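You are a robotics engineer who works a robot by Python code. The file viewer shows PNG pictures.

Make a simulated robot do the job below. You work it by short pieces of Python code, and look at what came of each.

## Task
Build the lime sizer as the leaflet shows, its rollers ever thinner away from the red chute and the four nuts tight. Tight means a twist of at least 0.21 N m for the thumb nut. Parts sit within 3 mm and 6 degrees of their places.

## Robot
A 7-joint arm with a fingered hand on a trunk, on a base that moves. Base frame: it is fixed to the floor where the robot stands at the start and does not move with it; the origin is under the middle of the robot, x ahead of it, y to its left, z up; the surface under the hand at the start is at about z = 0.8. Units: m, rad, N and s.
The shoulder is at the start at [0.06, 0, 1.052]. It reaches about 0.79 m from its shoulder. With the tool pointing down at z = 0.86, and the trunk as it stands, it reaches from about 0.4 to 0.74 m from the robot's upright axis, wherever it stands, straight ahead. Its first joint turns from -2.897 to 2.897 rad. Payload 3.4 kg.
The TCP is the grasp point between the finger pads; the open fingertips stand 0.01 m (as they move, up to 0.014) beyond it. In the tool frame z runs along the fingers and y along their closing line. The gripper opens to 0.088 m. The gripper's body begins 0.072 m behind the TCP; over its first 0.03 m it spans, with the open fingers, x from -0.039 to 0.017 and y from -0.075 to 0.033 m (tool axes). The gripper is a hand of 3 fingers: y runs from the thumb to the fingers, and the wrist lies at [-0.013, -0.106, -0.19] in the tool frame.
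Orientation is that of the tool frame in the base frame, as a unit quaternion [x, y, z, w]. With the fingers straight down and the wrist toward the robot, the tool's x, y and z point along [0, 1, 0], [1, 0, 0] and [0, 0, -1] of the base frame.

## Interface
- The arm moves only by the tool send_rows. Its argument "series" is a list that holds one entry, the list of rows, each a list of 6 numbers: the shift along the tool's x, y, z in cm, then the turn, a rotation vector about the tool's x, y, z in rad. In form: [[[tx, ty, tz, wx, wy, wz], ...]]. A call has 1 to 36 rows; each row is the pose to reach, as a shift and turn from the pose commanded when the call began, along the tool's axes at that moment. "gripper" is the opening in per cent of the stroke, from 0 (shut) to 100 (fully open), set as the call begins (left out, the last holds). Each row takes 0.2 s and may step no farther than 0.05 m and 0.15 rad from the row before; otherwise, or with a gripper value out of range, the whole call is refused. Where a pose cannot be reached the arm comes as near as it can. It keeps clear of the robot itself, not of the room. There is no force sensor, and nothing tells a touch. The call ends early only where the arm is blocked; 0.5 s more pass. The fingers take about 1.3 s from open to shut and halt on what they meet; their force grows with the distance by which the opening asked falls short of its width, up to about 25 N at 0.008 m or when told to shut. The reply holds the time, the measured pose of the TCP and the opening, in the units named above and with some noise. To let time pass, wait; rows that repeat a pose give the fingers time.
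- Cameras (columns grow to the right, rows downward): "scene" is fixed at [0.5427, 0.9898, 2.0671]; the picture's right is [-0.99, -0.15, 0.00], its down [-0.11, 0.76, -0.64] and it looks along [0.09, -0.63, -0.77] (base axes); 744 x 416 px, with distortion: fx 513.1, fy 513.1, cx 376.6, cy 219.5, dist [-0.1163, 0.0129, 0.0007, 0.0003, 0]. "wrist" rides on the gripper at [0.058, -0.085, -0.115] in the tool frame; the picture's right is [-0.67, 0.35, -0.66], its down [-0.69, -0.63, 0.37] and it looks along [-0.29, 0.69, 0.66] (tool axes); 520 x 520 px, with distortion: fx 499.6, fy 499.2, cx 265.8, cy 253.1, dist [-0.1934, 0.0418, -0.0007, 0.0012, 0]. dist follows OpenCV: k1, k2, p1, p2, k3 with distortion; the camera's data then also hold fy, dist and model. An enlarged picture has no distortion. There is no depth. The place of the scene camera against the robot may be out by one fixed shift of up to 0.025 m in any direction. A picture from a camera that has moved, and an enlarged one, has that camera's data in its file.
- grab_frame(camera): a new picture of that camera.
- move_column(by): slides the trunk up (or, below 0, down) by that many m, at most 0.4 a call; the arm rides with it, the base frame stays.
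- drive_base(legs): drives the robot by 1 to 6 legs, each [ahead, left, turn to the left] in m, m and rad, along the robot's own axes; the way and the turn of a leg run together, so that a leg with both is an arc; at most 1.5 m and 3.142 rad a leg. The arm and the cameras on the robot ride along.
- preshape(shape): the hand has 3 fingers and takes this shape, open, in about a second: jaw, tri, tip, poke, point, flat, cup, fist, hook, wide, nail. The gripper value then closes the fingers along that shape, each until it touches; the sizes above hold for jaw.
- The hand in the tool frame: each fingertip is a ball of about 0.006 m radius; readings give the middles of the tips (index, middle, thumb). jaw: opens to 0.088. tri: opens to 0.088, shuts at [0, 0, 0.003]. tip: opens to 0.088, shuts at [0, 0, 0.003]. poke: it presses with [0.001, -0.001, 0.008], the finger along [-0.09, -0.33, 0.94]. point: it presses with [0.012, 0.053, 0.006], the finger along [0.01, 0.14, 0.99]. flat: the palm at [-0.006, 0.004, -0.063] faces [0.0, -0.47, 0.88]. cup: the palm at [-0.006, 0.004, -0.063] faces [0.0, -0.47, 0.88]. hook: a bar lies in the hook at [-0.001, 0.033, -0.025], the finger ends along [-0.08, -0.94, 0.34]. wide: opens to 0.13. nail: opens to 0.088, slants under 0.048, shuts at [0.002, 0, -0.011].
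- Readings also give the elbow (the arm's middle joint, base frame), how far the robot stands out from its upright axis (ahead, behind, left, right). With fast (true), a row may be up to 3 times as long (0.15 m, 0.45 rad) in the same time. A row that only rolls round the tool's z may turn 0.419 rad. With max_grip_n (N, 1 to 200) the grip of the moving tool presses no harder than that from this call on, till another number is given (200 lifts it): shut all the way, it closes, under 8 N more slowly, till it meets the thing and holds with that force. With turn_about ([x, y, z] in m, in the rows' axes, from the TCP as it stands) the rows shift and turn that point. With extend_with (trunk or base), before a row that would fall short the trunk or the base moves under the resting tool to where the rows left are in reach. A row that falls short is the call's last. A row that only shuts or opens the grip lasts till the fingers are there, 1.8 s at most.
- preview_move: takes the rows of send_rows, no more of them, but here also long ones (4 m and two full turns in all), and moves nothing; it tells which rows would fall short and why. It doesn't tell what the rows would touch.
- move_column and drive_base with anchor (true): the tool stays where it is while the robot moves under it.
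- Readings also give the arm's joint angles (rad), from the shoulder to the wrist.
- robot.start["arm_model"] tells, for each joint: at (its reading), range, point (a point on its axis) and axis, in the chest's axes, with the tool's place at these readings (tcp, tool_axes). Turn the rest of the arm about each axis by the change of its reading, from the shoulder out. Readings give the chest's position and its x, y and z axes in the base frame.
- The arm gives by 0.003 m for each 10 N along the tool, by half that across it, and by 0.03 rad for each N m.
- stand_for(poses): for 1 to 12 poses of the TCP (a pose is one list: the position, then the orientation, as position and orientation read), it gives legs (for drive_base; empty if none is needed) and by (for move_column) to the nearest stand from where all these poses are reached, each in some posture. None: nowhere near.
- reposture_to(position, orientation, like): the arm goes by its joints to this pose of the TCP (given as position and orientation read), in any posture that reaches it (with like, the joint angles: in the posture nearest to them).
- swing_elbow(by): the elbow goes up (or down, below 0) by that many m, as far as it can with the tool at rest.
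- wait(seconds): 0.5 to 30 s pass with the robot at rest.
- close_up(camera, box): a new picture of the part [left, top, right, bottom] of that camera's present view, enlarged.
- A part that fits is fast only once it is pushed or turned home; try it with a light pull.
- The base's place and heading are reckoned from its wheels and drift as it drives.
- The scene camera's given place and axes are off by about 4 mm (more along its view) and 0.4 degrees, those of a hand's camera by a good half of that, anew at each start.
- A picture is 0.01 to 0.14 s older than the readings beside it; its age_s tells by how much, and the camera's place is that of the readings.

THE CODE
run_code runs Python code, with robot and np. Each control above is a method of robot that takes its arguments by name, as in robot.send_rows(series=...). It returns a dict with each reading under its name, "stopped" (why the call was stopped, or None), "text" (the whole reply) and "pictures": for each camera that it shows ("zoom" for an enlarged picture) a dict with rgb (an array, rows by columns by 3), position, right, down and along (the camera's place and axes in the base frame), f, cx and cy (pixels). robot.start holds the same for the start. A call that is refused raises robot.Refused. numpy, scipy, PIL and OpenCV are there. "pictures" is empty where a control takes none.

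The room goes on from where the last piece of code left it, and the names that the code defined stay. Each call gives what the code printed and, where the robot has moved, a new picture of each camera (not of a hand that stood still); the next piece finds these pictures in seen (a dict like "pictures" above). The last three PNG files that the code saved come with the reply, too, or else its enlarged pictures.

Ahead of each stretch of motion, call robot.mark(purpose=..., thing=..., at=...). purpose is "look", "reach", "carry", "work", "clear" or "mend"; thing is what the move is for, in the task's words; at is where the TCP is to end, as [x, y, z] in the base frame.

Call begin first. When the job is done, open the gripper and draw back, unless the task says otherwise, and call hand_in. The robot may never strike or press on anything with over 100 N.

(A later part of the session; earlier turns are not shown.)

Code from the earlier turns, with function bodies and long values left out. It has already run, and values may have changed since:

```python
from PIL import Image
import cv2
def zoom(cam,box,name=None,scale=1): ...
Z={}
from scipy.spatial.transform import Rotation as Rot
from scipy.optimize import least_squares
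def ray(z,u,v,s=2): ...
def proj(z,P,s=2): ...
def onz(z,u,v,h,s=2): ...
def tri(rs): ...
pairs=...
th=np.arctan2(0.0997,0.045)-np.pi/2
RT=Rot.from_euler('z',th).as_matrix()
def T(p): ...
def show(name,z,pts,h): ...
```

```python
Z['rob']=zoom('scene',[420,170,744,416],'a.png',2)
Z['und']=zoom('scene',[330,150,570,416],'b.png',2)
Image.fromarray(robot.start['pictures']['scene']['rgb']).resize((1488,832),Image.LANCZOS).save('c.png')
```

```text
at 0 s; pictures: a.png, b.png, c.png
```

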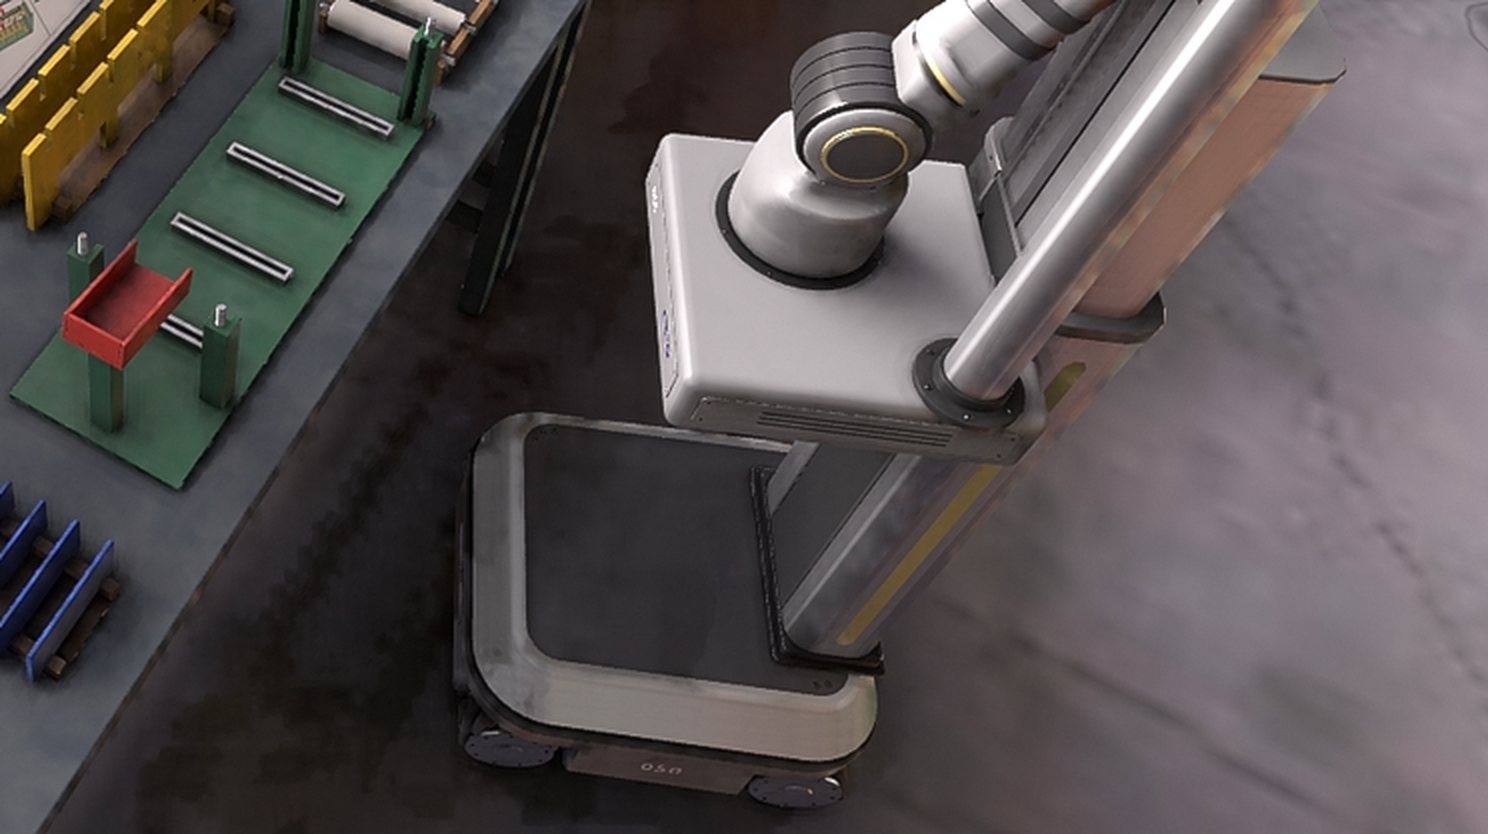

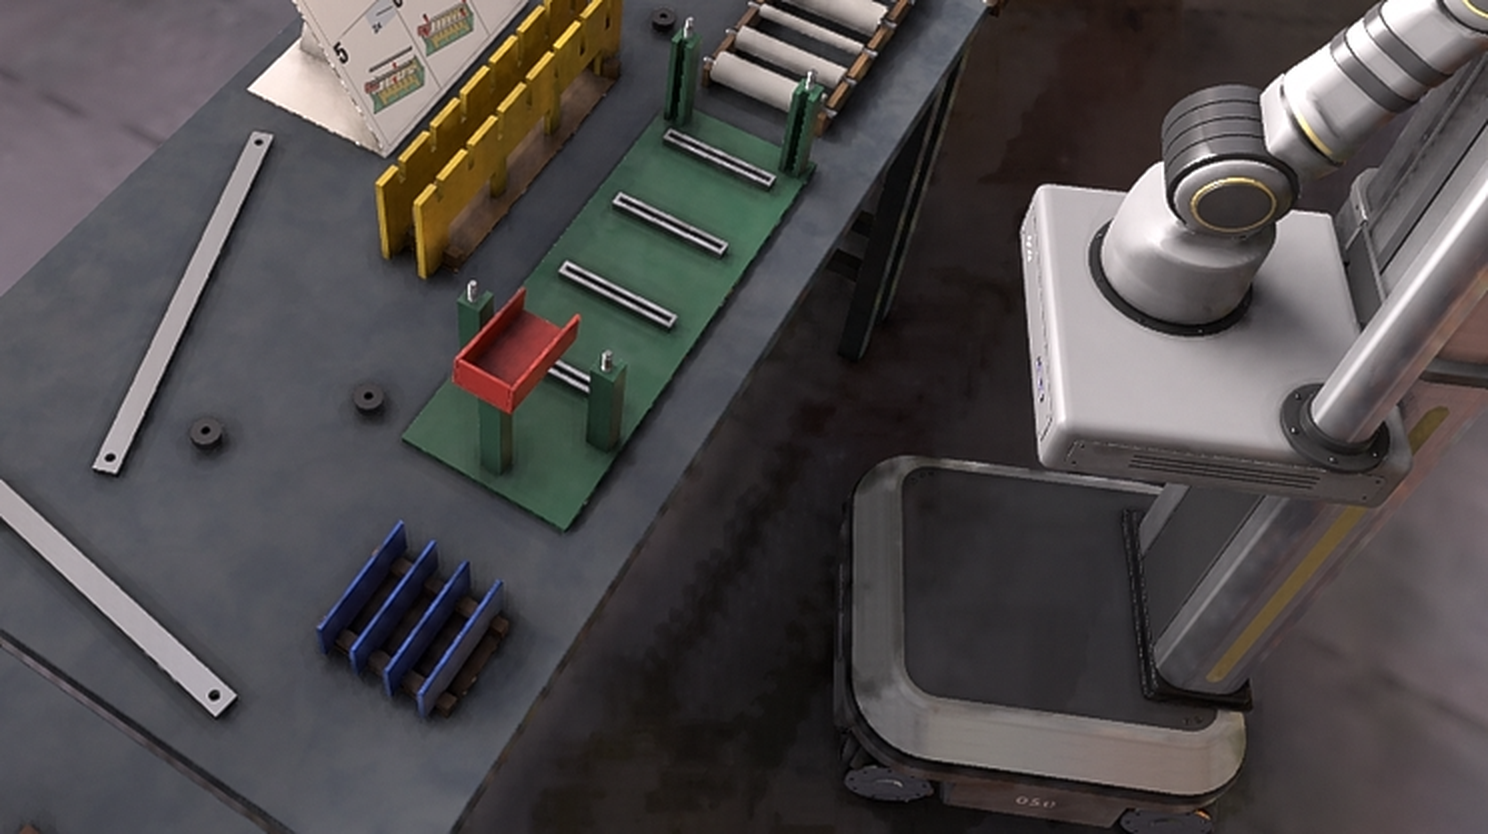

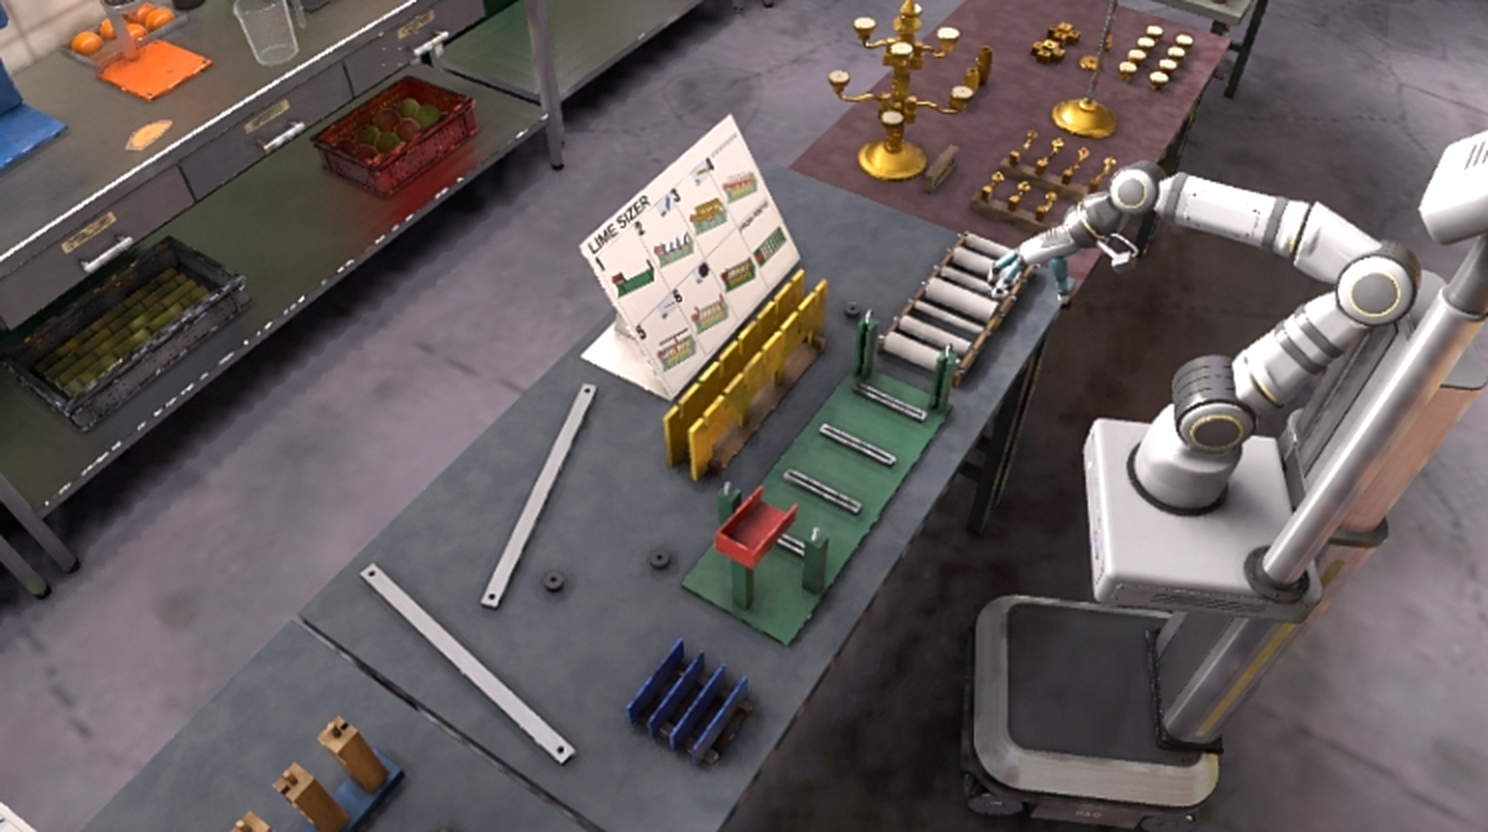

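```python
for p in [(665,137),(690,380),(965,168),(1040,400)]: print('plat',onz(Z['rob'],*p,0.898))
print('arm base',onz(Z['rob'],805,222,0.9))
print('pole',onz(Z['rob'],970,380,0.91))
for p in [(465,520),(465,680),(520,415),(870,740)]: print('base',onz(Z['rob'],*p,0.22))
print('leg',T(onz(Z['rob'],472,315,0.0)))
S0=robot.start['pictures']['scene']
for p in [(299,612),(770,165),(1060,300)]: print('table',T(onz(S0,*p,0.8)))
for p in [(671,398),(803,268),(582,355)]: print('leaflet foot',T(onz(S0,*p,0.803)))
for h in [0.98,1.0,1.02,1.05]: print('leaflet top',h,T(onz(S0,580,244,h)),T(onz(S0,731,114,h)))
AM=robot.start['arm_model']
q0=np.array(AM['at']); QR=np.array(AM['range']); JP=np.array(AM['point']); JA=np.array(AM['axis']); JA=JA/np.linalg.norm(JA,axis=1)[:,None]
R0=np.array(AM['tool_axes']).T; U,_,Vt=np.linalg.svd(R0); R0=U@Vt; P0=np.array(AM['tcp'])
def rodr(a,t):
    K=np.array([[0,-a[2],a[1]],[a[2],0,-a[0]],[-a[1],a[0],0]]); return np.eye(3)+np.sin(t)*K+(1-np.cos(t))*K@K
def fk(q,full=False):
    R=np.eye(3);t=np.zeros(3);pts=[];ax=[]
    for i in range(7):
        pts.append(R@JP[i]+t); ax.append(R@JA[i])
        Ri=rodr(JA[i],q[i]-q0[i]); t=R@(JP[i]-Ri@JP[i])+t; R=R@Ri
    if full: return R@P0+t,R@R0,np.array(pts),np.array(ax)
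    return R@P0+t,R@R0
p,R,pts,ax=fk(np.zeros(7),True); print(p,R,pts,ax,sep='\n')
```

```text
plat [ 0.1755 -0.0834  0.898 ]
plat [0.1724 0.1928 0.898 ]
plat [-0.1029 -0.0857  0.898 ]
plat [-0.1187  0.1694  0.898 ]
arm base [0.0556 0.0048 0.9   ]
pole [-0.0576  0.1661  0.91  ]
base [ 0.2551 -0.0154  0.22  ]
base [0.2524 0.1944 0.22  ]
base [ 0.1849 -0.1805  0.22  ]
base [-0.2109  0.1972  0.22  ]
leg [ 0.3972 -0.3586  0.    ]
table [1.0336 0.8677 0.8   ]
table [ 1.0314 -0.4036  0.8   ]
table [ 0.3645 -0.3434  0.8   ]
leaflet foot [0.8193 0.242  0.803 ]
leaflet foot [ 0.8035 -0.1568  0.803 ]
leaflet foot [1.0075 0.244  0.803 ]
leaflet top 0.98 [1.0444 0.1689 0.98  ] [ 1.0479 -0.2865  0.98  ]
leaflet top 1.0 [1.0268 0.1865 1.    ] [ 1.0302 -0.2605  1.    ]
leaflet top 1.02 [1.0092 0.2041 1.02  ] [ 1.0125 -0.2346  1.02  ]
leaflet top 1.05 [0.9828 0.2305 1.05  ] [ 0.986  -0.1956  1.05  ]
[0.0914 0.0121 0.7867]
[[-0.0001 -0.798   0.6027]
 [ 1.     -0.0002 -0.0002]
 [ 0.0003  0.6027  0.798 ]]
[[ 0.0608 -0.0003 -0.1532]
 [ 0.061  -0.0003  0.0003]
 [ 0.0611 -0.0004  0.0784]
 [ 0.0954 -0.0004  0.2607]
 [ 0.0612 -0.0005  0.3602]
 [ 0.0615 -0.0005  0.5714]
 [ 0.0616 -0.0006  0.6414]]
[[-0.0009  0.0003 -1.    ]
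 [-0.0001  1.      0.0004]
 [ 0.001  -0.0003  1.    ]
 [ 0.      1.      0.0003]
 [ 0.0009 -0.0003  1.    ]
 [-0.      1.      0.0003]
 [ 0.001  -0.0002  1.    ]]
at 0 s; pictures: none, as the robot has not moved
```

```python
def sym(z,a,b,Xc=0.506):
    best=None
    for h in np.arange(0.8,1.05,0.0005):
        pa=T(onz(z,*a,h));pb=T(onz(z,*b,h)); e=abs((pa[0]+pb[0])/2-Xc)
        if best is None or e<best[0]: best=(e,pa,pb)
    return best[1:]
for n,a,b in [('front top',(651,108),(797,183)),('front floor',(648,167),(752,220)),('back top',(462,303),(617,385)),('back bot',(455,360),(612,450)),('studs',(511,96),(878,286)),('post top outer',(469,145),(892,363)),('leg bot',(529,588),(586,619))]:
    print(n,*sym(Z['b1'],a,b))
for p in [(866,222),(894,188),(943,208),(918,243),(881,227),(903,237)]: print(T(onz(Z['b2'],*p,0.926)))
for p in [(581,438),(627,420),(657,481),(719,450),(690,389),(732,374),(819,544),(676,623)]: print('w',T(onz(Z['w1'],*p,0.926)))
def Rdown(psi,tx=0,ty=0):
    c,s=np.cos(psi),np.sin(psi)
    R=np.array([[-s,c,0],[c,s,0],[0,0,-1.]])
    return R@Rot.from_rotvec([tx,ty,0]).as_matrix()
D=np.radians
def ik(p,R,q,it=60,qn=None):
    q=q.copy()
    for k in range(it):
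        pp,RR,pts,ax=fk(q,True)
        e=np.r_[p-pp,Rot.from_matrix(R@RR.T).as_rotvec()*0.3]
        J=np.r_[np.cross(ax,pp-pts).T,ax.T*0.3]
        Jp=J.T@np.linalg.inv(J@J.T+1e-5*np.eye(6))
        dq=Jp@e
        m=(q-QR.mean(1))/(np.ptp(QR,axis=1)/2)
        if k<it-10: dq+=(np.eye(7)-Jp@J)@(-0.15*m**5)
        n=np.abs(dq).max()
        if n>0.3: dq*=0.3/n
        q=np.clip(q+dq,QR[:,0],QR[:,1])
    return q,np.linalg.norm(e),pts
def test(stand,poses,cz=1.0515):
    X,Y,h=stand; Rb=Rot.from_euler('z',h).as_matrix(); q=q0.copy()
    for n,p,psi in poses:
        pc=Rb.T@(np.array(p)-[X,Y,cz]); Rc=Rb.T@Rdown(D(psi))
        q,e,pts=ik(pc,Rc,q)
        print(f'{n:10s} e={e:.4f}',np.round(q,2),'elbow',np.round(pts[3],2),'d',round(np.linalg.norm(pts[5]-pts[1]),3))
poses=[('rack1',(0.425,0.678,0.84),0),('slot4',(0.506,0.065,0.845),-90),('rack2',(0.46,0.678,0.84),0),('slot3',(0.506,0.174,0.845),-90),('rack4',(0.528,0.678,0.84),0),('slot1',(0.506,0.391,0.845),90),('wall1',(0.689,0.164,0.905),0),('pfar',(0.577,0.226,0.91),0),('wall2',(0.734,0.164,0.905),0),('up',(0.734,0.164,1.06),0),('pnear',(0.436,0.226,0.91),0)]
test((0.11,0.40,0),poses)
```

```text
front top [0.5342 0.4102 0.951 ] [0.4779 0.4102 0.951 ]
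front floor [0.526  0.4248 0.941 ] [0.486  0.4245 0.941 ]
back top [0.5346 0.5195 0.9715] [0.4775 0.5189 0.9715]
back bot [0.5359 0.5229 0.943 ] [0.4759 0.5242 0.943 ]
studs [0.5763 0.4301 0.9495] [0.4357 0.43   0.9495]
post top outer [0.5877 0.4393 0.9245] [0.4244 0.4379 0.9245]
leg bot [0.5174 0.5123 0.805 ] [0.4945 0.5119 0.805 ]
[0.4486 0.0366 0.926 ]
[0.4475 0.0126 0.926 ]
[0.4254 0.0121 0.926 ]
[0.4253 0.0359 0.926 ]
[0.4421 0.0358 0.926 ]
[0.432  0.0361 0.926 ]
w [0.4283 0.0373 0.926 ]
w [0.4353 0.037  0.926 ]
w [0.4351 0.0288 0.926 ]
w [0.4453 0.029  0.926 ]
w [0.4457 0.0373 0.926 ]
w [0.4525 0.0369 0.926 ]
w [0.4522 0.013  0.926 ]
w [0.4281 0.0126 0.926 ]
rack1      e=0.0000 [ 0.98 -0.82  1.95  2.28  0.57  0.26  0.69] elbow [-0.02  0.18  0.17] d 0.305
slot4      e=0.0000 [ 2.79 -1.17  1.88  1.87  1.06  0.55  0.31] elbow [0.3  0.05 0.09] d 0.396
rack2      e=0.0000 [ 1.07 -0.95  1.91  2.2   0.99  0.33  0.26] elbow [-0.02  0.21  0.14] d 0.323
slot3      e=0.0000 [ 2.4  -1.07  1.86  2.11  0.81  0.52  0.67] elbow [0.26 0.13 0.12] d 0.344
rack4      e=0.0000 [ 1.39 -0.92  2.04  2.01  0.94  0.31  0.18] elbow [0.05 0.22 0.15] d 0.366
slot1      e=0.0000 [ 2.48 -0.98  1.96  2.01 -1.74 -1.61  0.4 ] elbow [0.26 0.11 0.13] d 0.366
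wall1      e=0.0433 [ 2.86 -1.27  1.76  1.4  -1.28 -1.22  1.85] elbow [0.31 0.04 0.07] d 0.482
pfar       e=0.0000 [ 2.55 -0.93  1.72  2.05 -1.4  -1.1   1.53] elbow [0.26 0.09 0.15] d 0.356
wall2      e=0.1007 [ 2.86 -1.36  1.71  1.16 -1.24 -1.21  2.01] elbow [0.32 0.04 0.05] d 0.515
up         e=0.1578 [ 2.86 -1.12  1.61  0.93 -1.45 -1.4   2.23] elbow [0.3  0.03 0.11] d 0.542
pnear      e=0.0000 [ 2.29 -0.37  1.37  2.5  -1.72 -0.84  1.18] elbow [0.14 0.04 0.25] d 0.25
at 0 s; pictures: none, as the robot has not moved
```

```python
def ik(p,R,q,it=120):
    q=q.copy()
    for k in range(it):
        pp,RR,pts,ax=fk(q,True)
        e=np.r_[p-pp,Rot.from_matrix(R@RR.T).as_rotvec()*0.3]
        J=np.r_[np.cross(ax,pp-pts).T,ax.T*0.3]
        Jp=J.T@np.linalg.inv(J@J.T+1e-5*np.eye(6))
        dq=Jp@e
        m=(q-QR.mean(1))/(np.ptp(QR,axis=1)/2); m[3]=0
        g=np.zeros(7); g[:3]=np.cross(ax[:3],pts[3]-pts[:3])[:,2]
        if k<it-10: dq+=(np.eye(7)-Jp@J)@(-0.3*m**9+1.5*g)
        n=np.abs(dq).max()
        if n>0.2: dq*=0.2/n
        q=np.clip(q+dq,QR[:,0],QR[:,1])
    return q,np.linalg.norm(e),pts
for st in [(0.11,0.40,0),(0.08,0.33,0)]:
    print(st); test(st,poses)
def quatB(psi,tx=0,ty=0): return Rot.from_matrix(RT@Rdown(psi,tx,ty)).as_quat()
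pl=[list(RT@np.array(p))+list(quatB(D(psi))) for n,p,psi in poses]
r=robot.stand_for(poses=[[float(x) for x in a] for a in pl]); print(r['text'])
```

```text
(0.11, 0.4, 0)
rack1      e=0.0000 [ 1.25 -0.53  2.27  2.28 -0.71  0.28  1.81] elbow [0.04 0.15 0.21] d 0.305
slot4      e=0.0213 [ 2.86 -0.95  2.07  1.87  0.6   0.4   0.61] elbow [0.28 0.03 0.14] d 0.395
rack2      e=0.0000 [ 1.38 -0.58  2.29  2.2  -0.58  0.24  1.62] elbow [0.06 0.16 0.21] d 0.323
slot3      e=0.0000 [ 2.63 -0.7   2.17  2.11 -0.15  0.4   1.44] elbow [0.23 0.06 0.19] d 0.344
rack4      e=0.0000 [ 1.62 -0.69  2.33  2.01 -0.16  0.21  1.1 ] elbow [0.09 0.18 0.19] d 0.366
slot1      e=0.0000 [ 2.64 -0.76  2.2   2.01 -1.92 -1.39  0.46] elbow [0.24 0.07 0.18] d 0.366
wall1      e=0.0640 [ 2.86 -1.14  1.9   1.41 -1.41 -1.11  1.82] elbow [0.3  0.04 0.1 ] d 0.48
pfar       e=0.0000 [ 2.71 -0.57  2.01  2.05 -1.64 -0.78  1.51] elbow [0.21 0.04 0.21] d 0.356
wall2      e=0.1124 [ 2.86 -1.26  1.86  1.18 -1.38 -1.13  1.98] elbow [0.31 0.04 0.07] d 0.514
up         e=0.1619 [ 2.86 -1.03  1.76  0.94 -1.61 -1.34  2.23] elbow [0.29 0.03 0.13] d 0.541
pnear      e=0.0000 [ 1.63 -0.09  0.75  2.5  -1.95 -0.58  1.29] elbow [ 0.08 -0.    0.26] d 0.25
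(0.08, 0.33, 0)
rack1      e=0.0000 [ 1.37 -0.73  2.34  1.94 -0.26  0.38  1.41] elbow [0.05 0.19 0.18] d 0.381
slot4      e=0.0000 [ 2.75 -0.84  2.17  1.91  0.13  0.44  1.15] elbow [0.26 0.05 0.16] d 0.387
rack2      e=0.0000 [ 1.48 -0.77  2.35  1.86 -0.15  0.37  1.25] elbow [0.07 0.2  0.17] d 0.398
slot3      e=0.0000 [ 2.48 -0.7   2.24  2.06 -0.22  0.55  1.66] elbow [0.22 0.09 0.19] d 0.356
rack4      e=0.0000 [ 1.68 -0.89  2.36  1.65  0.1   0.39  0.94] elbow [0.11 0.21 0.15] d 0.438
slot1      e=0.0000 [ 2.51 -0.76  2.26  1.94 -1.84 -1.32  0.63] elbow [0.23 0.09 0.17] d 0.381
wall1      e=0.0034 [ 2.86 -1.    2.09  1.42 -1.62 -0.88  1.95] elbow [0.29 0.03 0.13] d 0.479
pfar       e=0.0000 [ 2.53 -0.51  2.07  2.07 -1.69 -0.59  1.69] elbow [0.19 0.06 0.22] d 0.353
wall2      e=0.0481 [ 2.86 -1.19  1.99  1.14 -1.55 -0.97  2.13] elbow [0.31 0.04 0.08] d 0.519
up         e=0.1018 [ 2.86 -1.04  1.81  0.85 -1.7  -1.26  2.41] elbow [0.29 0.03 0.13] d 0.549
pnear      e=0.0133 [ 1.04 -0.17  0.48  2.57 -1.86 -0.41  1.45] elbow [0.07 0.02 0.26] d 0.233
legs: [[0.375, 0.15, 0.0]]
by: -0.2
at 0 s; pictures: scene, wrist
```

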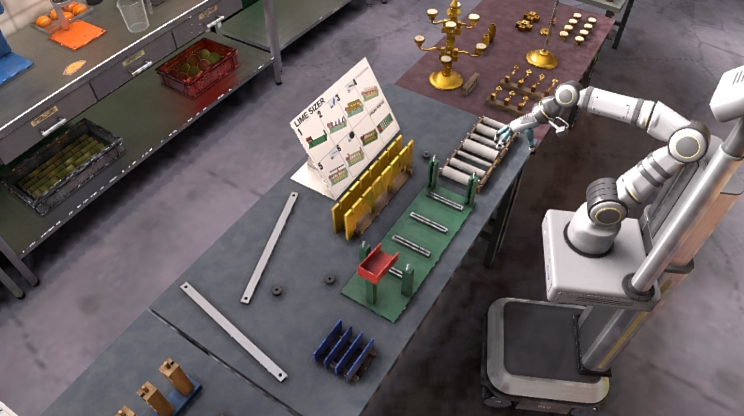

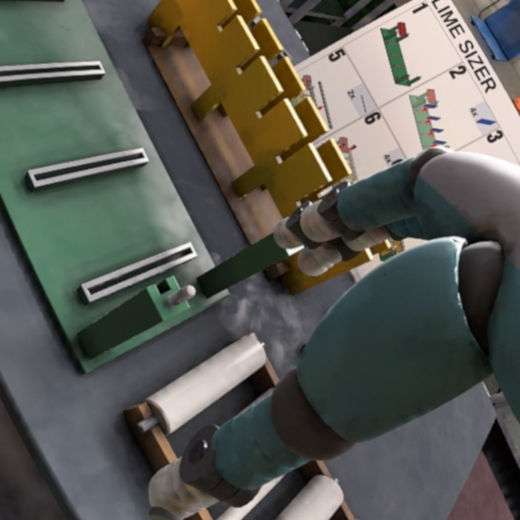

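```python
def leg_to(X,Y,hT,cur):
    # X,Y,hT in table frame; cur=(x,y,heading) odometry
    pb=RT@np.array([X,Y,0]); d=pb[:2]-np.array(cur[:2]); c,s=np.cos(cur[2]),np.sin(cur[2])
    d=np.array([c*d[0]+s*d[1],-s*d[0]+c*d[1]]); t=hT+th-cur[2]
    if abs(t)>1e-3:
        V=np.array([[np.sin(t)/t,-(1-np.cos(t))/t],[(1-np.cos(t))/t,np.sin(t)/t]]); d=np.linalg.solve(V,d)
    return [float(d[0]),float(d[1]),float(t)]
leg=leg_to(0.02,0.42,0,[0.0008,0,0]); print(leg)
robot.mark(purpose='reach',thing='blue divider',at=[float(x) for x in RT@np.array([0.425,0.678,0.845])])
r=robot.drive_base(legs=[leg]); print(r['text']); last=r
print(T([*r['robot x, y, heading'][:2],0]),T(r['position']),r['position'],r['orientation'])
```

```text
[0.10794719383534226, 0.40928013548610237, -0.42397939460313183]
time_s: 3.5
position: [0.4154, 0.1039, 1.0808]
orientation: [0.842, 0.54, 0.0, 0.001]
finger_gap: 0.0879
shape: jaw
fingertips: [[0.0055, 0.0495, 0.0018], [-0.0091, 0.0504, 0.0028], [-0.0003, -0.0504, 0.0007]]
joint angles: [0.178, -0.581, -0.466, 2.265, 0.159, 0.88, -0.712]
elbow: [0.1453, 0.4003, 1.288]
trunk travel left (down, up): [-0.525, 0.065]
robot x, y, heading: [0.1948, 0.3705, -0.431]
stands out: [0.375, 0.27, 0.276, 0.269]
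chest position: [0.1945, 0.3705, 1.052]
chest axes: [[0.9075, -0.4199, 0.0009], [0.4199, 0.9075, -0.0005], [-0.0006, 0.0008, 1.0]]
[0.0251 0.4178 0.    ] [0.3359 0.2656 1.0808] [0.4154, 0.1039, 1.0808] [0.842, 0.54, 0.0, 0.001]
at 4 s; pictures: scene, wrist
```

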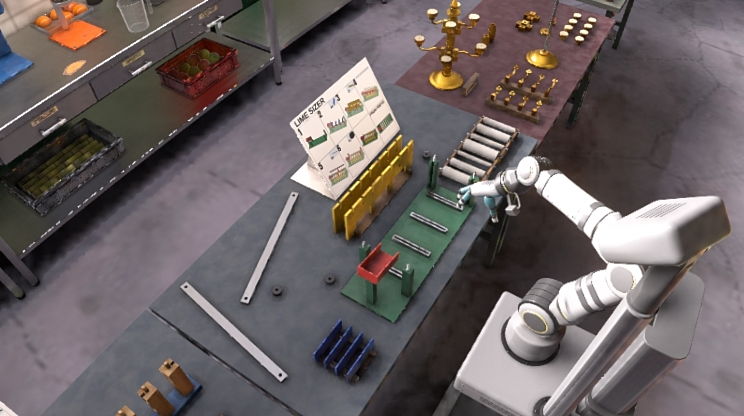

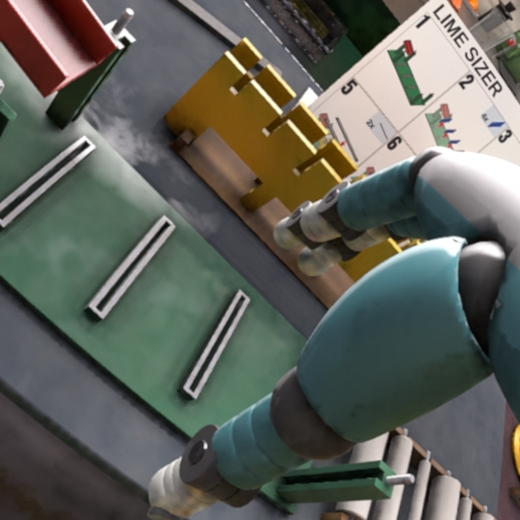

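```python
import time
t0=time.time()
fr=[robot.grab_frame(camera='wrist') for i in range(6)]
print(time.time()-t0, fr[0].keys(), fr[0]['text'])
for f in fr:
    z=f['pictures']['wrist']; print(z['position'],z['right'],z['along'])
Z['v1']=zoom('wrist',[0,0,240,240],'a.png',2)
Z['v2']=zoom('wrist',[60,200,280,420],'b.png',2)
Z['hand']=zoom('scene',[440,160,564,230],'c.png',2)
print(Z['v1']['position'],Z['v2']['position'])
```

```text
3.144437789916992 dict_keys(['stopped', 'text', 'taken', 'pictures']) taken
[0.3624 0.1951 1.1954] [ 0.0338 -0.7531  0.657 ] [ 0.5114 -0.5518 -0.6588]
[0.3624 0.1951 1.1954] [ 0.0338 -0.7531  0.657 ] [ 0.5114 -0.5518 -0.6588]
[0.3624 0.1951 1.1954] [ 0.0338 -0.7531  0.657 ] [ 0.5114 -0.5518 -0.6588]
[0.3624 0.1951 1.1954] [ 0.0338 -0.7531  0.657 ] [ 0.5114 -0.5518 -0.6588]
[0.3624 0.1951 1.1954] [ 0.0338 -0.7531  0.657 ] [ 0.5114 -0.5518 -0.6588]
[0.3624 0.1951 1.1954] [ 0.0338 -0.7531  0.657 ] [ 0.5114 -0.5518 -0.6588]
[0.3624 0.1951 1.1954] [0.3624 0.1951 1.1954]
at 4 s; pictures: a.png, b.png, c.png
```

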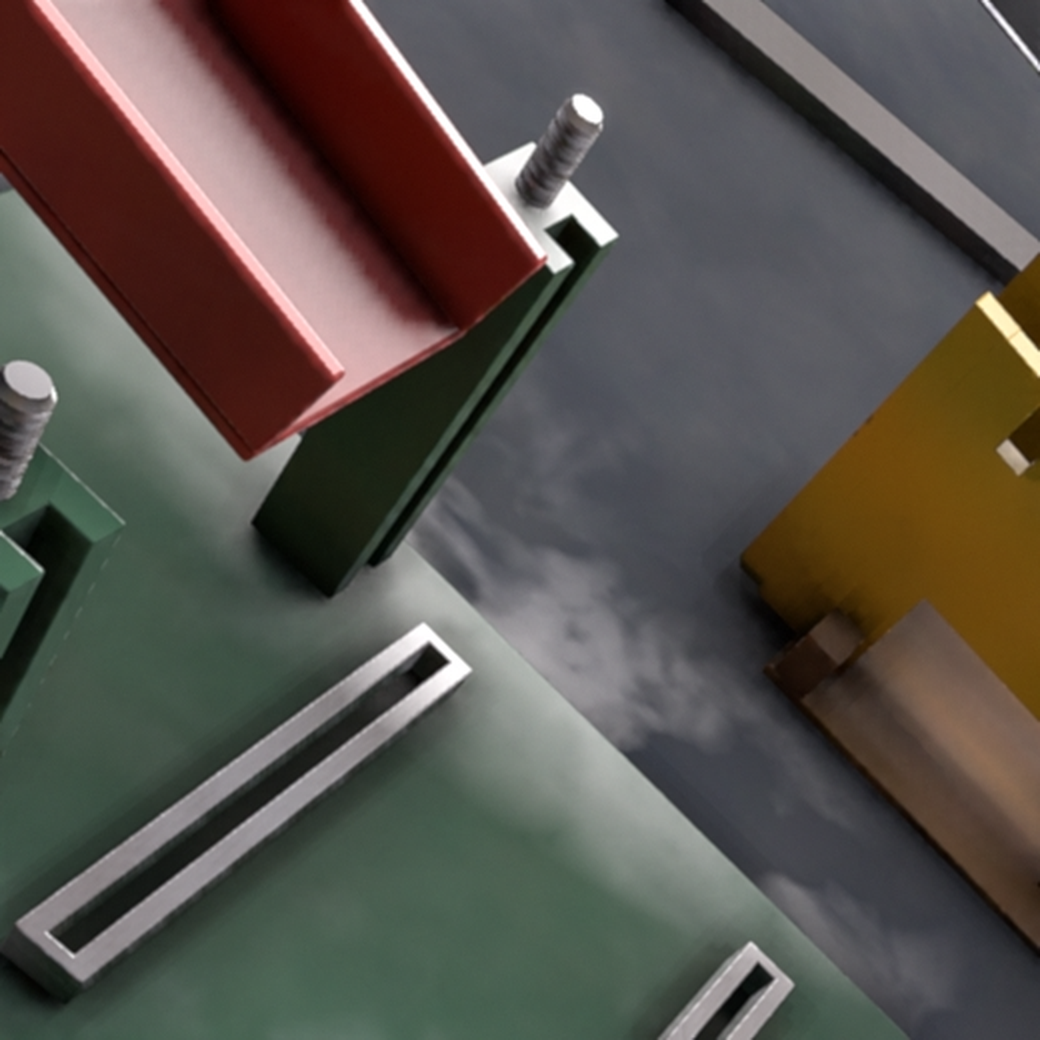

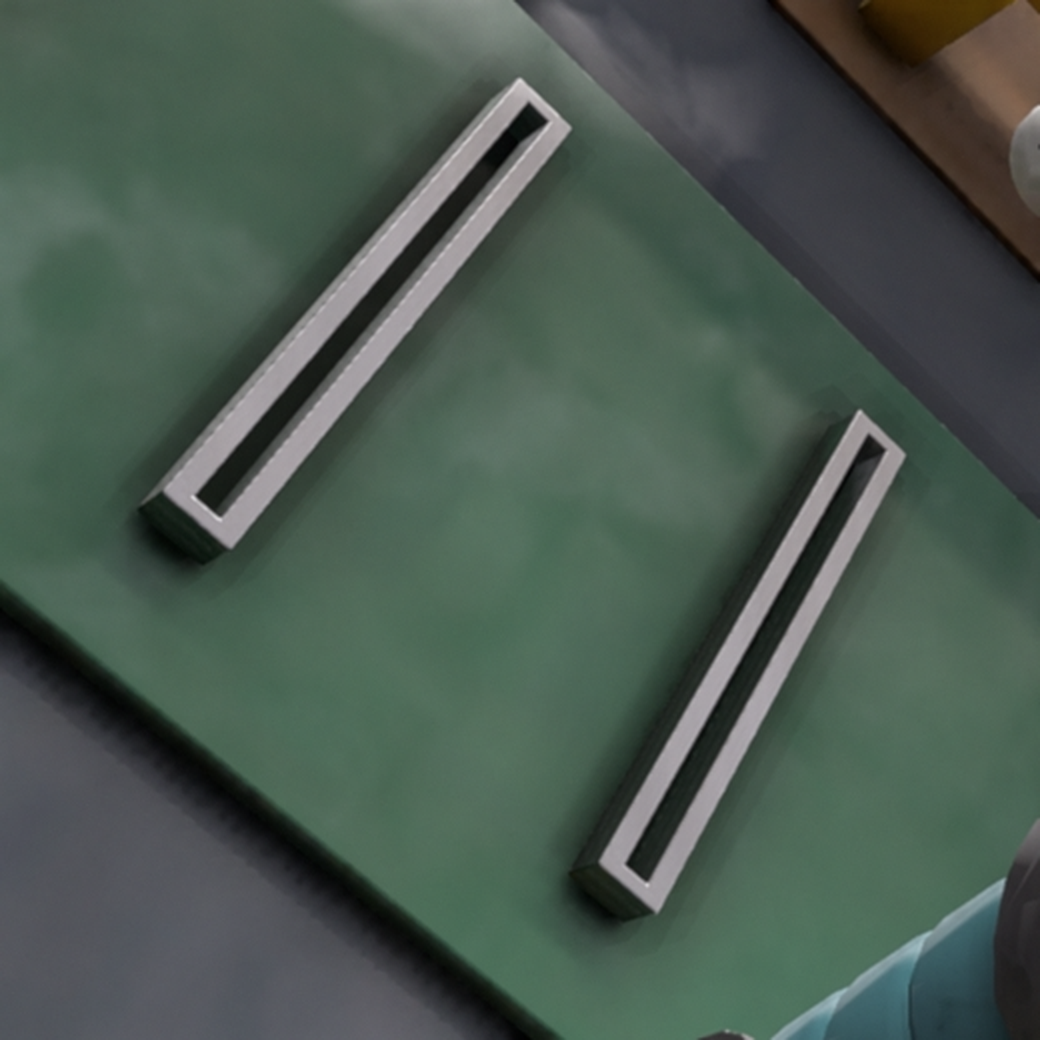

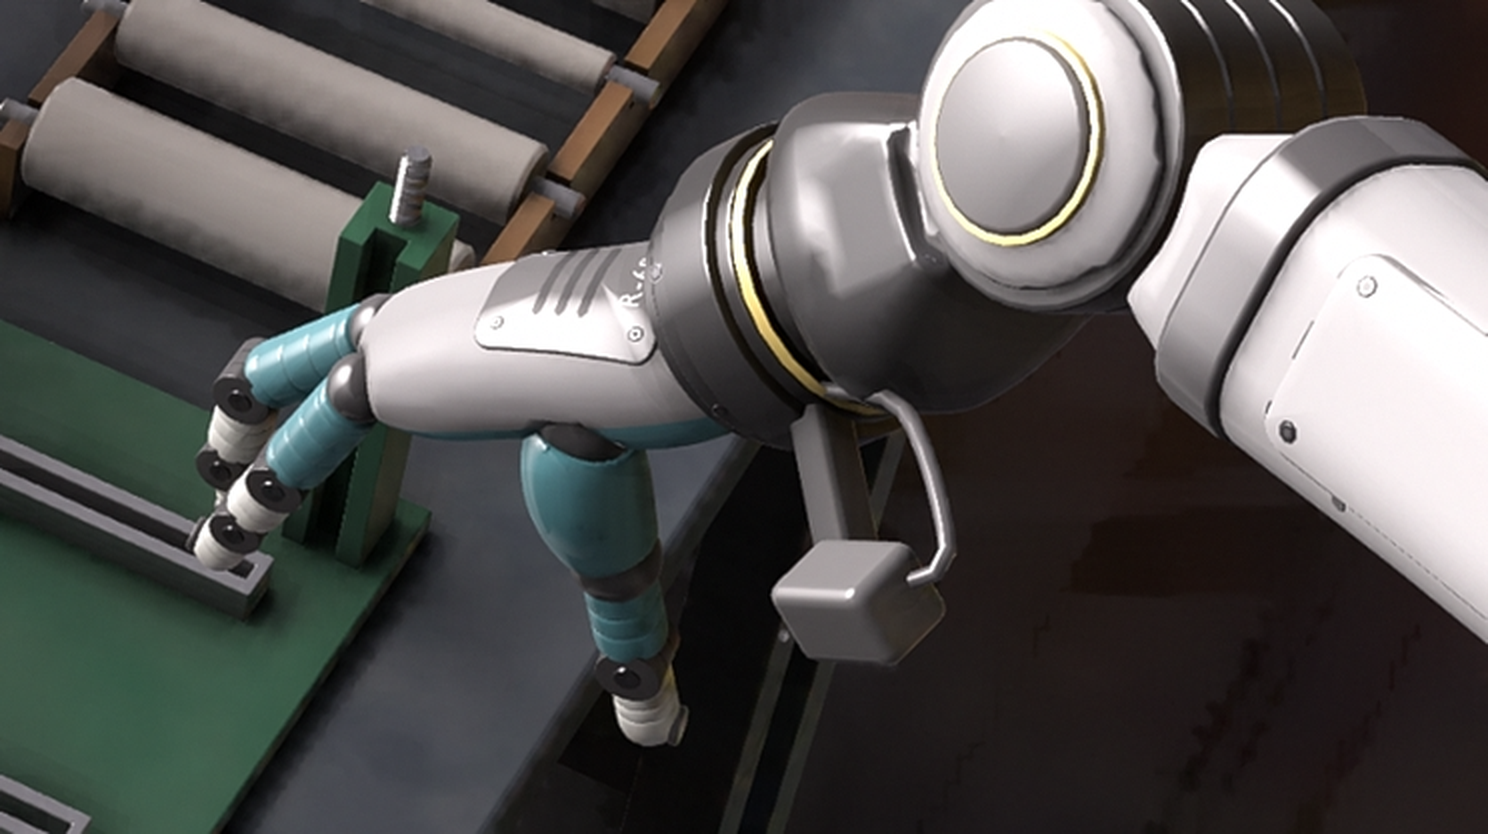

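```python
from scipy.ndimage import map_coordinates, gaussian_filter
from PIL import ImageDraw
XC=0.506
G=dict(Y4=0.0647,p1=0.1087,p2=0.2174,p3=0.3261,zs=0.82,Lo=0.0645,Wo=0.0073,Li=0.061,Wi=0.0035,Xs=0.0705,Ys0=0.023,Ys1=0.43,zst=0.949,zp=0.925)
HE=np.zeros(6); SC=np.zeros(6); ST={0:np.zeros(3),1:np.zeros(3)}; NZ={}
def camT(z,he=None,sc=None,st=None,nz=None):
    """picture -> camera in the table frame"""
    z2=dict(z); Rc=np.c_[z['right'],z['down'],z['along']]; U,_,Vt=np.linalg.svd(Rc); Rc=RT.T@U@Vt; p=RT.T@np.array(z['position'])
    if z['cam']=='scene':
        c=SC if sc is None else sc; p=p+c[:3]; Rc=Rc@Rot.from_rotvec(c[3:]).as_matrix()
    else:
        c=HE if he is None else he; p=p+Rc@c[:3]; Rc=Rc@Rot.from_rotvec(c[3:]).as_matrix()
        n=NZ.get(z['pid'],np.zeros(6)) if nz is None else nz
        tcp=p+Rc@np.array([-0.0072,0.029,0.151]); Rn=Rot.from_rotvec(n[3:]).as_matrix(); p=tcp+Rn@(p-tcp)+n[:3]; Rc=Rn@Rc
        s=ST[z['stand']] if st is None else st; Rs=rodr(np.array([0,0,1.]),s[2]); c0=np.array([XC,0.22,0])
        p=Rs@(p-c0)+c0+[s[0],s[1],0]; Rc=Rs@Rc
    z2.update(position=p,right=Rc[:,0],down=Rc[:,1],along=Rc[:,2]); return z2
for k,z in Z.items():
    z['cam']='wrist' if k[0] in 'wv' else 'scene'; z['stand']=1 if k[0]=='v' else 0; z['pid']=z['stand']
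STAND=1; PID=1
def zoom(cam,box,name=None,scale=1):
    r=robot.close_up(camera=cam,box=[int(b) for b in box]); z=r['pictures']['zoom']
    z['cam']=cam; z['stand']=STAND; z['pid']=PID
    if name:
        im=Image.fromarray(z['rgb'])
        if scale!=1: im=im.resize((int(im.width*scale),int(im.height*scale)),Image.LANCZOS)
        im.save(name)
    return z
def slotY(g,i): return g['Y4']+[0,g['p3'],g['p2'],g['p1'],0][i]
def slot_edges(g,i):
    Y=slotY(g,i); E=[]
    for L,W,sg in [(g['Lo'],g['Wo'],1),(g['Li'],g['Wi'],-1)]:
        c=[np.array([XC+a*L,Y+b*W,g['zs']]) for a,b in [(-1,-1),(1,-1),(1,1),(-1,1)]]
        for j in range(4):
            A,B=c[j],c[(j+1)%4]; d=(B-A)/np.linalg.norm(B-A); inward=np.array([-d[1],d[0],0])*sg
            E.append((A,B,inward))   # third: direction toward the bright side
    return E
def overlay(z,E,name,s=2,pts=None,col=(255,0,255)):
    c=camT(z) if 'cam' in z and not z.get('raw') else z
    im=Image.fromarray(z['rgb']); im=im.resize((im.width*s,im.height*s),Image.LANCZOS); d=ImageDraw.Draw(im)
    for e in E:
        P=np.linspace(e[0],e[1],12)
        if ((P-c['position'])@c['along']).min()<0.02: continue
        uv=proj(c,P,s); d.line([tuple(x) for x in uv],fill=col,width=1)
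    if pts is not None:
        for u,v in pts: d.ellipse([u-2,v-2,u+2,v+2],outline=(255,255,0))
    im.save(name)
# manual corner points: (view, function of G, pixel at 2x)
def sc_(i,a,b): return lambda g: np.array([XC+a*g['Lo'],slotY(g,i)+b*g['Wo'],g['zs']])
def stud_(a,j): return lambda g: np.array([XC+a*g['Xs'],g['Ys%d'%j],g['zst']])
MP=[('b2',sc_(4,-1,-1),(825,429)),('b2',sc_(4,-1,1),(810,451)),('b2',sc_(4,1,-1),(562,312)),('b2',sc_(4,1,1),(546,333)),
('b2',sc_(3,-1,-1),(707,597)),('b2',sc_(3,-1,1),(691,620)),('b2',sc_(3,1,-1),(438,470)),('b2',sc_(3,1,1),(421,492)),
('b2',sc_(2,-1,-1),(581,773)),('b2',sc_(2,-1,1),(565,798)),('b2',sc_(2,1,-1),(305,639)),('b2',sc_(2,1,1),(288,663)),
('b2',stud_(-1,0),(914,177)),('b2',stud_(1,0),(613,43)),('b2',stud_(1,1),(77,694)),('b1',stud_(1,1),(511,96)),('b1',stud_(-1,1),(878,286)),
('w1',sc_(4,-1,-1),(255,521)),('w1',sc_(4,-1,1),(209,425)),('w1',sc_(4,1,-1),(862,262)),('w1',sc_(4,1,1),(825,190)),('w1',stud_(-1,0),(828,452)),
('w2',sc_(3,-1,-1),(267,898)),('w2',sc_(3,-1,1),(224,812)),('w2',sc_(3,1,-1),(879,777)),('w2',sc_(3,1,1),(844,711)),('w2',sc_(2,1,-1),(632,306)),('w2',sc_(2,1,1),(599,239)),
('v1',sc_(1,-1,-1),(83,985)),('v1',sc_(1,-1,1),(17,925)),('v1',sc_(1,1,-1),(472,670)),('v1',sc_(1,1,1),(424,623)),('v1',sc_(2,1,-1),(794,985)),('v1',sc_(2,1,1),(751,941)),('v1',stud_(1,1),(586,110)),('v1',stud_(-1,1),(27,381)),
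('v2',sc_(2,-1,-1),(229,549)),('v2',sc_(2,-1,1),(163,490)),('v2',sc_(2,1,-1),(571,127)),('v2',sc_(2,1,1),(519,78)),('v2',sc_(3,-1,-1),(657,912)),('v2',sc_(3,-1,1),(599,861)),('v2',sc_(3,1,-1),(906,454)),('v2',sc_(3,1,1),(860,409))]
EM=[]  # edge measurements: (view, function of G -> (A,B), pixels at 1x)
def bundle(free,verbose=True):
    global HE,SC
    pids=sorted({Z[m[0]]['pid'] for m in MP+EM if Z[m[0]]['cam']=='wrist'}); sts=sorted(ST)
    x0=np.r_[[G[k] for k in free],HE,SC,np.concatenate([ST[s] for s in sts]),np.concatenate([NZ.get(p,np.zeros(6)) for p in pids])]
    def un(x):
        g=dict(G); g.update(zip(free,x)); i=len(free); he=x[i:i+6]; sc=x[i+6:i+12]; i+=12
        st={s:x[i+3*j:i+3*j+3] for j,s in enumerate(sts)}; i+=3*len(sts)
        return g,he,sc,st,{p:x[i+6*j:i+6*j+6] for j,p in enumerate(pids)}
    views={m[0] for m in MP+EM}
    def res(x,split=False):
        g,he,sc,st,nz=un(x); C={v:camT(Z[v],he,sc,st[Z[v]['stand']],nz.get(Z[v]['pid'])) for v in views}
        a=[(proj(C[v],f(g))[0]-uv)/1.5 for v,f,uv in MP]; b=[]
        for v,f,px in EM:
            A,B=proj(C[v],np.array(f(g)[:2]),1); d=(B-A)/np.linalg.norm(B-A)
            b.append((px-A)@np.array([-d[1],d[0]])/0.5/np.sqrt(max(1,len(px)/3)))
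        pr=[he/np.r_[[0.0015]*3,[0.003]*3],sc/np.r_[[0.012]*3,[0.005]*3],st[0]/[0.01,0.01,0.02]]+[st[s]/[0.03,0.03,0.05] for s in sts]+[n/np.r_[[0.0005]*3,[0.0015]*3] for n in nz.values()]
        if split: return a,b
        return np.concatenate(a+b+pr)
    s=least_squares(res,x0,x_scale=1e-3,loss='soft_l1',f_scale=2)
    g,he,sc,st,nz=un(s.x); G.update(g); HE=he; SC=sc; ST.update(st); NZ.update(nz)
    if verbose:
        a,b=res(s.x,True); print('rms pts',np.sqrt(np.mean(np.square(a)))*1.5,'edges',np.sqrt(np.mean(np.square(np.concatenate(b)))) if b else 0)
        print({k:round(float(G[k]),4) for k in free}); print('HE',HE,'SC',SC); print('ST',ST); print('NZ',NZ)
FREE=['p1','p2','p3','zs','Lo','Wo','Xs','Ys0','Ys1','zst']
bundle(FREE)
def triv(*obs): return tri([ray(camT(Z[v]),*uv) for v,uv in obs])
print('chute near top',triv(('b1',(797,183)),('v1',(340,374))))
print('chute far top',triv(('b1',(651,108)),('v1',(541,258))))
print('chute near bot',triv(('b1',(793,243)),('v1',(247,460))))
print('post',triv(('b1',(566,124)),('v1',(574,262))),triv(('b1',(469,145)),('v1',(531,143))),triv(('b1',(929,315)),('b2',(0,0))) if 0 else '')
print('wall top',triv(('y',(537,624)),('v1',(977,302))),triv(('y',(525,615)),('v1',(989,291))),'bot',triv(('y',(551,801)),('v1',(741,562))))
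```

```text
rms pts 1.1502989964917423 edges 0
{'p1': 0.1081, 'p2': 0.2162, 'p3': 0.3238, 'zs': 0.8244, 'Lo': 0.064, 'Wo': 0.0077, 'Xs': 0.0701, 'Ys0': 0.0239, 'Ys1': 0.4302, 'zst': 0.9558}
HE [-0.0001 -0.0001  0.     -0.0011 -0.0011 -0.0008] SC [ 0.002  -0.0013  0.0021  0.0006  0.0009  0.0026]
ST {0: array([-0.    ,  0.0025,  0.0025]), 1: array([-0.0035,  0.0103,  0.013 ])}
NZ {0: array([-0.    ,  0.    , -0.    , -0.0007, -0.0008,  0.    ]), 1: array([-0.    ,  0.    ,  0.    ,  0.0009,  0.0009,  0.    ])}
chute near top (array([0.478 , 0.4106, 0.9577]), [np.float64(0.00017403126471639055), np.float64(0.00017403126471644394)])
chute far top (array([0.5337, 0.4107, 0.9579]), [np.float64(6.362215979649645e-05), np.float64(6.362215979652942e-05)])
chute near bot (array([0.4758, 0.4148, 0.9304]), [np.float64(0.0001341269453264576), np.float64(0.00013412694532627815)])
post (array([0.5649, 0.4152, 0.9353]), [np.float64(0.002084473355023399), np.float64(0.0020844733550233084)]) (array([0.5876, 0.4391, 0.9316]), [np.float64(0.00045405758258778157), np.float64(0.0004540575825876951)]) 
wall top (array([0.6835, 0.3618, 0.9279]), [np.float64(3.883069201398217e-06), np.float64(3.883069201357965e-06)]) (array([0.6894, 0.3617, 0.9292]), [np.float64(0.00026641671747614545), np.float64(0.00026641671747623137)]) bot (array([0.6838, 0.3606, 0.8102]), [np.float64(0.0007548225716908738), np.float64(0.0007548225716908903)])
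at 4 s; pictures: none, as the robot has not moved
```

```python
from scipy.spatial.transform import Slerp
def orth(R):
    U,_,Vt=np.linalg.svd(R); return U@Vt
LOG=[]
def camR(z): return orth(np.c_[z['right'],z['down'],z['along']])
def addlog(r,z):
    Rt=Rot.from_quat(r['orientation']).as_matrix(); LOG.append((Rt.T@camR(z),Rt.T@(np.array(z['position'])-r['position'])))
    global RCT,PCT
    RCT=orth(sum(a for a,b in LOG)); PCT=np.mean([b for a,b in LOG],0)
addlog(robot.start,robot.start['pictures']['wrist']); addlog(last,Z['v1'])
C0=np.array([XC,0.22,0])
def o2t(p,R):
    s=ST[STAND]; Rs=rodr(np.array([0,0,1.]),s[2]); return Rs@(RT.T@np.array(p)-C0)+C0+[s[0],s[1],0], Rs@RT.T@R
def t2o(p,R=np.eye(3)):
    s=ST[STAND]; Rs=rodr(np.array([0,0,1.]),s[2]); return RT@(Rs.T@(np.array(p)-C0-[s[0],s[1],0])+C0), RT@Rs.T@R
def meas_o(r): return np.array(r['position']),Rot.from_quat(r['orientation']).as_matrix()
def angs(R):
    y=R[:,1]; psi=np.arctan2(y[1],y[0]); 
    for i in range(4):
        v=Rot.from_matrix(Rdown(psi).T@R).as_rotvec(); psi-=v[2]
    return np.array([psi,v[0],v[1]])
CMD=list(meas_o(last))
def W(x,y,z,psi,tx=0,ty=0): return np.array([x,y,z,D(psi),D(tx),D(ty)])
def curW(ref=0):
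    p,R=o2t(*CMD); a=angs(R); a[0]+=2*np.pi*np.round((ref-a[0])/(2*np.pi)); return np.r_[p,a]
def make_path(wps,step=0.045,rstep=0.135,blend=0.03,end=0.012,start=0.02,psi0=None):
    w=[curW(wps[0][3] if psi0 is None else D(psi0))]+list(wps); k=step/rstep
    def dist(a,b): return max(np.linalg.norm(a[:3]-b[:3]),k*np.linalg.norm(a[3:]-b[3:]))
    pts=[w[0]]
    for i in range(1,len(w)-1):
        la,lb=dist(w[i-1],w[i]),dist(w[i],w[i+1]); bl=blend[i-1] if np.ndim(blend) else blend
        a=w[i]+(w[i-1]-w[i])*min(0.5,bl/max(la,1e-9)); b=w[i]+(w[i+1]-w[i])*min(0.5,bl/max(lb,1e-9))
        pts+=[(1-t)**2*a+2*t*(1-t)*w[i]+t*t*b for t in np.linspace(0,1,9)]
    pts.append(w[-1]); pts=np.array(pts); s=np.r_[0,np.cumsum([dist(a,b) for a,b in zip(pts,pts[1:])])]; L=s[-1]
    n=1
    while True:
        v=np.array([min(step,start*1.6**i,end*1.6**(n-1-i)) for i in range(n)])
        if v.sum()>=L: break
        n+=1
    ss=np.cumsum(v)*L/v.sum()
    return [np.array([np.interp(x,s,pts[:,j]) for j in range(6)]) for x in ss]
def rows_of(path):
    rows=[]
    for w in path:
        p,R=t2o(w[:3],Rdown(*w[3:])); rows.append([float(x) for x in np.r_[CMD[1].T@(p-CMD[0])*100,Rot.from_matrix(CMD[1].T@R).as_rotvec()]])
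    return rows
def report(r):
    p,R=o2t(*meas_o(r)); c=curW(angs(R)[0])
    print('t',r['time_s'],'stopped',r['stopped'],'meas',p,np.degrees(angs(R)).round(2),'cmd',c[:3],np.degrees(c[3:]).round(2),'gap',r['finger_gap'],'q',r['joint angles'],'trunk',r['trunk travel left (down, up)'][1])
def send(rows,**kw):
    global CMD,last,PID
    r=robot.send_rows(series=[rows],**kw); last=r; PID+=1; a=np.array(rows[-1])
    CMD=[CMD[0]+CMD[1]@a[:3]/100,orth(CMD[1]@Rot.from_rotvec(a[3:]).as_matrix())]
    if 'wrist' in r['pictures']: addlog(r,r['pictures']['wrist'])
    report(r)
    if r['stopped'] or np.linalg.norm(CMD[0]-r['position'])>0.012: print(r['text'])
    return r
def go(wps,gripper=None,max_grip_n=None,**kw):
    rows=rows_of(make_path(wps,**kw)); a={}
    if gripper is not None: a['gripper']=gripper
    if max_grip_n is not None: a['max_grip_n']=max_grip_n
    print(len(rows),'rows'); return send(rows,**a)
def prev(wps,**kw):
    rows=rows_of(make_path(wps,**kw)); print(len(rows),'rows:',robot.preview_move(series=[rows])['text'])
def mark(purpose,thing,w): robot.mark(purpose=purpose,thing=thing,at=[round(float(x),4) for x in t2o(w[:3])[0]])
def grip(g,**kw): return send([[0,0,0,0,0,0]],gripper=g,**kw)
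wps=[W(0.46,0.58,1.04,0),W(0.528,0.678,0.90,0)]
prev(wps,blend=0.08)
prev(wps+[W(0.528,0.678,0.845,0),W(0.528,0.678,1.05,0),W(0.506,0.3,1.05,-90),W(0.506,0.065,0.87,-90)],blend=0.02)
```

```text
14 rows: every row is in reach
fingertips at the last pose, as now bent (base frame): [[0.812, 0.37, 0.898], [0.807, 0.357, 0.897], [0.72, 0.408, 0.899]]
Traceback (most recent call last):
  File "code15", line 70, in <module>
    prev(wps+[W(0.528,0.678,0.845,0),W(0.528,0.678,1.05,0),W(0.506,0.3,1.05,-90),W(0.506,0.065,0.87,-90)],blend=0.02)
    ~~~~^^^^^^^^^^^^^^^^^^^^^^^^^^^^^^^^^^^^^^^^^^^^^^^^^^^^^^^^^^^^^^^^^^^^^^^^^^^^^^^^^^^^^^^^^^^^^^^^^^^^^^^^^^^^^
  File "code15", line 65, in prev
    rows=rows_of(make_path(wps,**kw)); print(len(rows),'rows:',robot.preview_move(series=[rows])['text'])
                                                               ~~~~~~~~~~~~~~~~~~^^^^^^^^^^^^^^^
Refused: the rows must be a list of 1 to 36 entries
at 4 s; pictures: scene, wrist
```

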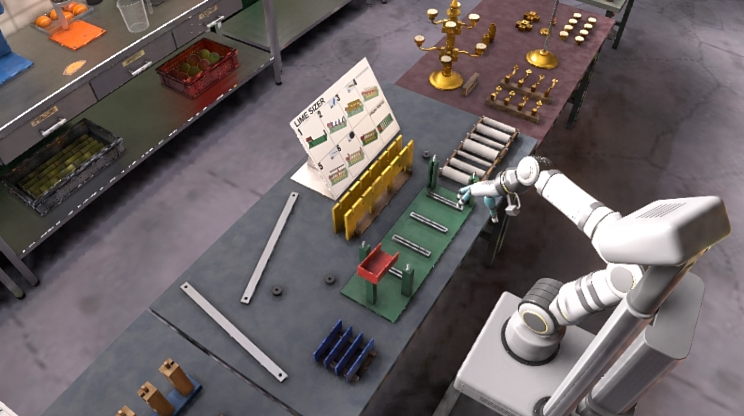

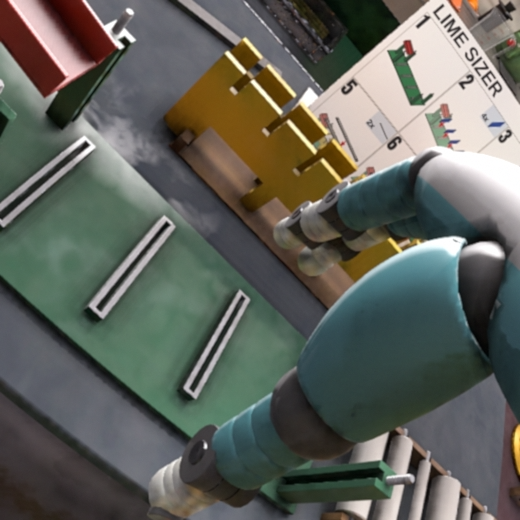

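```python
def pv(wps): print(robot.preview_move(series=[rows_of(wps)])['text'])
pv(wps+[W(0.528,0.678,0.845,0),W(0.528,0.678,1.05,0),W(0.506,0.3,1.05,-90),W(0.506,0.065,0.87,-90)])
mark('reach','blue divider',W(0.528,0.678,0.85,0))
r=go(wps,gripper=22,blend=0.08); print(r['fingertips'])
Z['ra']=zoom('wrist',[0,100,420,520],'a.png',2)
Z['rb']=zoom('scene',[290,280,414,390],'b.png',2)
```

```text
every row is in reach
fingertips at the last pose, as now bent (base frame): [[0.468, -0.205, 0.868], [0.455, -0.2, 0.867], [0.506, -0.113, 0.869]]
14 rows
t 7.5 stopped None meas [0.5291 0.6777 0.9013] [-0.13  0.29  0.18] cmd [0.528 0.678 0.9  ] [ 0. -0.  0.] gap 0.0182 q [-0.037, 0.641, 0.721, 1.733, -1.316, 0.738, 1.518] trunk 0.065
[[0.0057, 0.0159, 0.0038], [-0.0085, 0.0161, 0.0031], [0.0001, -0.0159, 0.0027]]
at 7 s; pictures: scene, wrist, a.png, b.png
```

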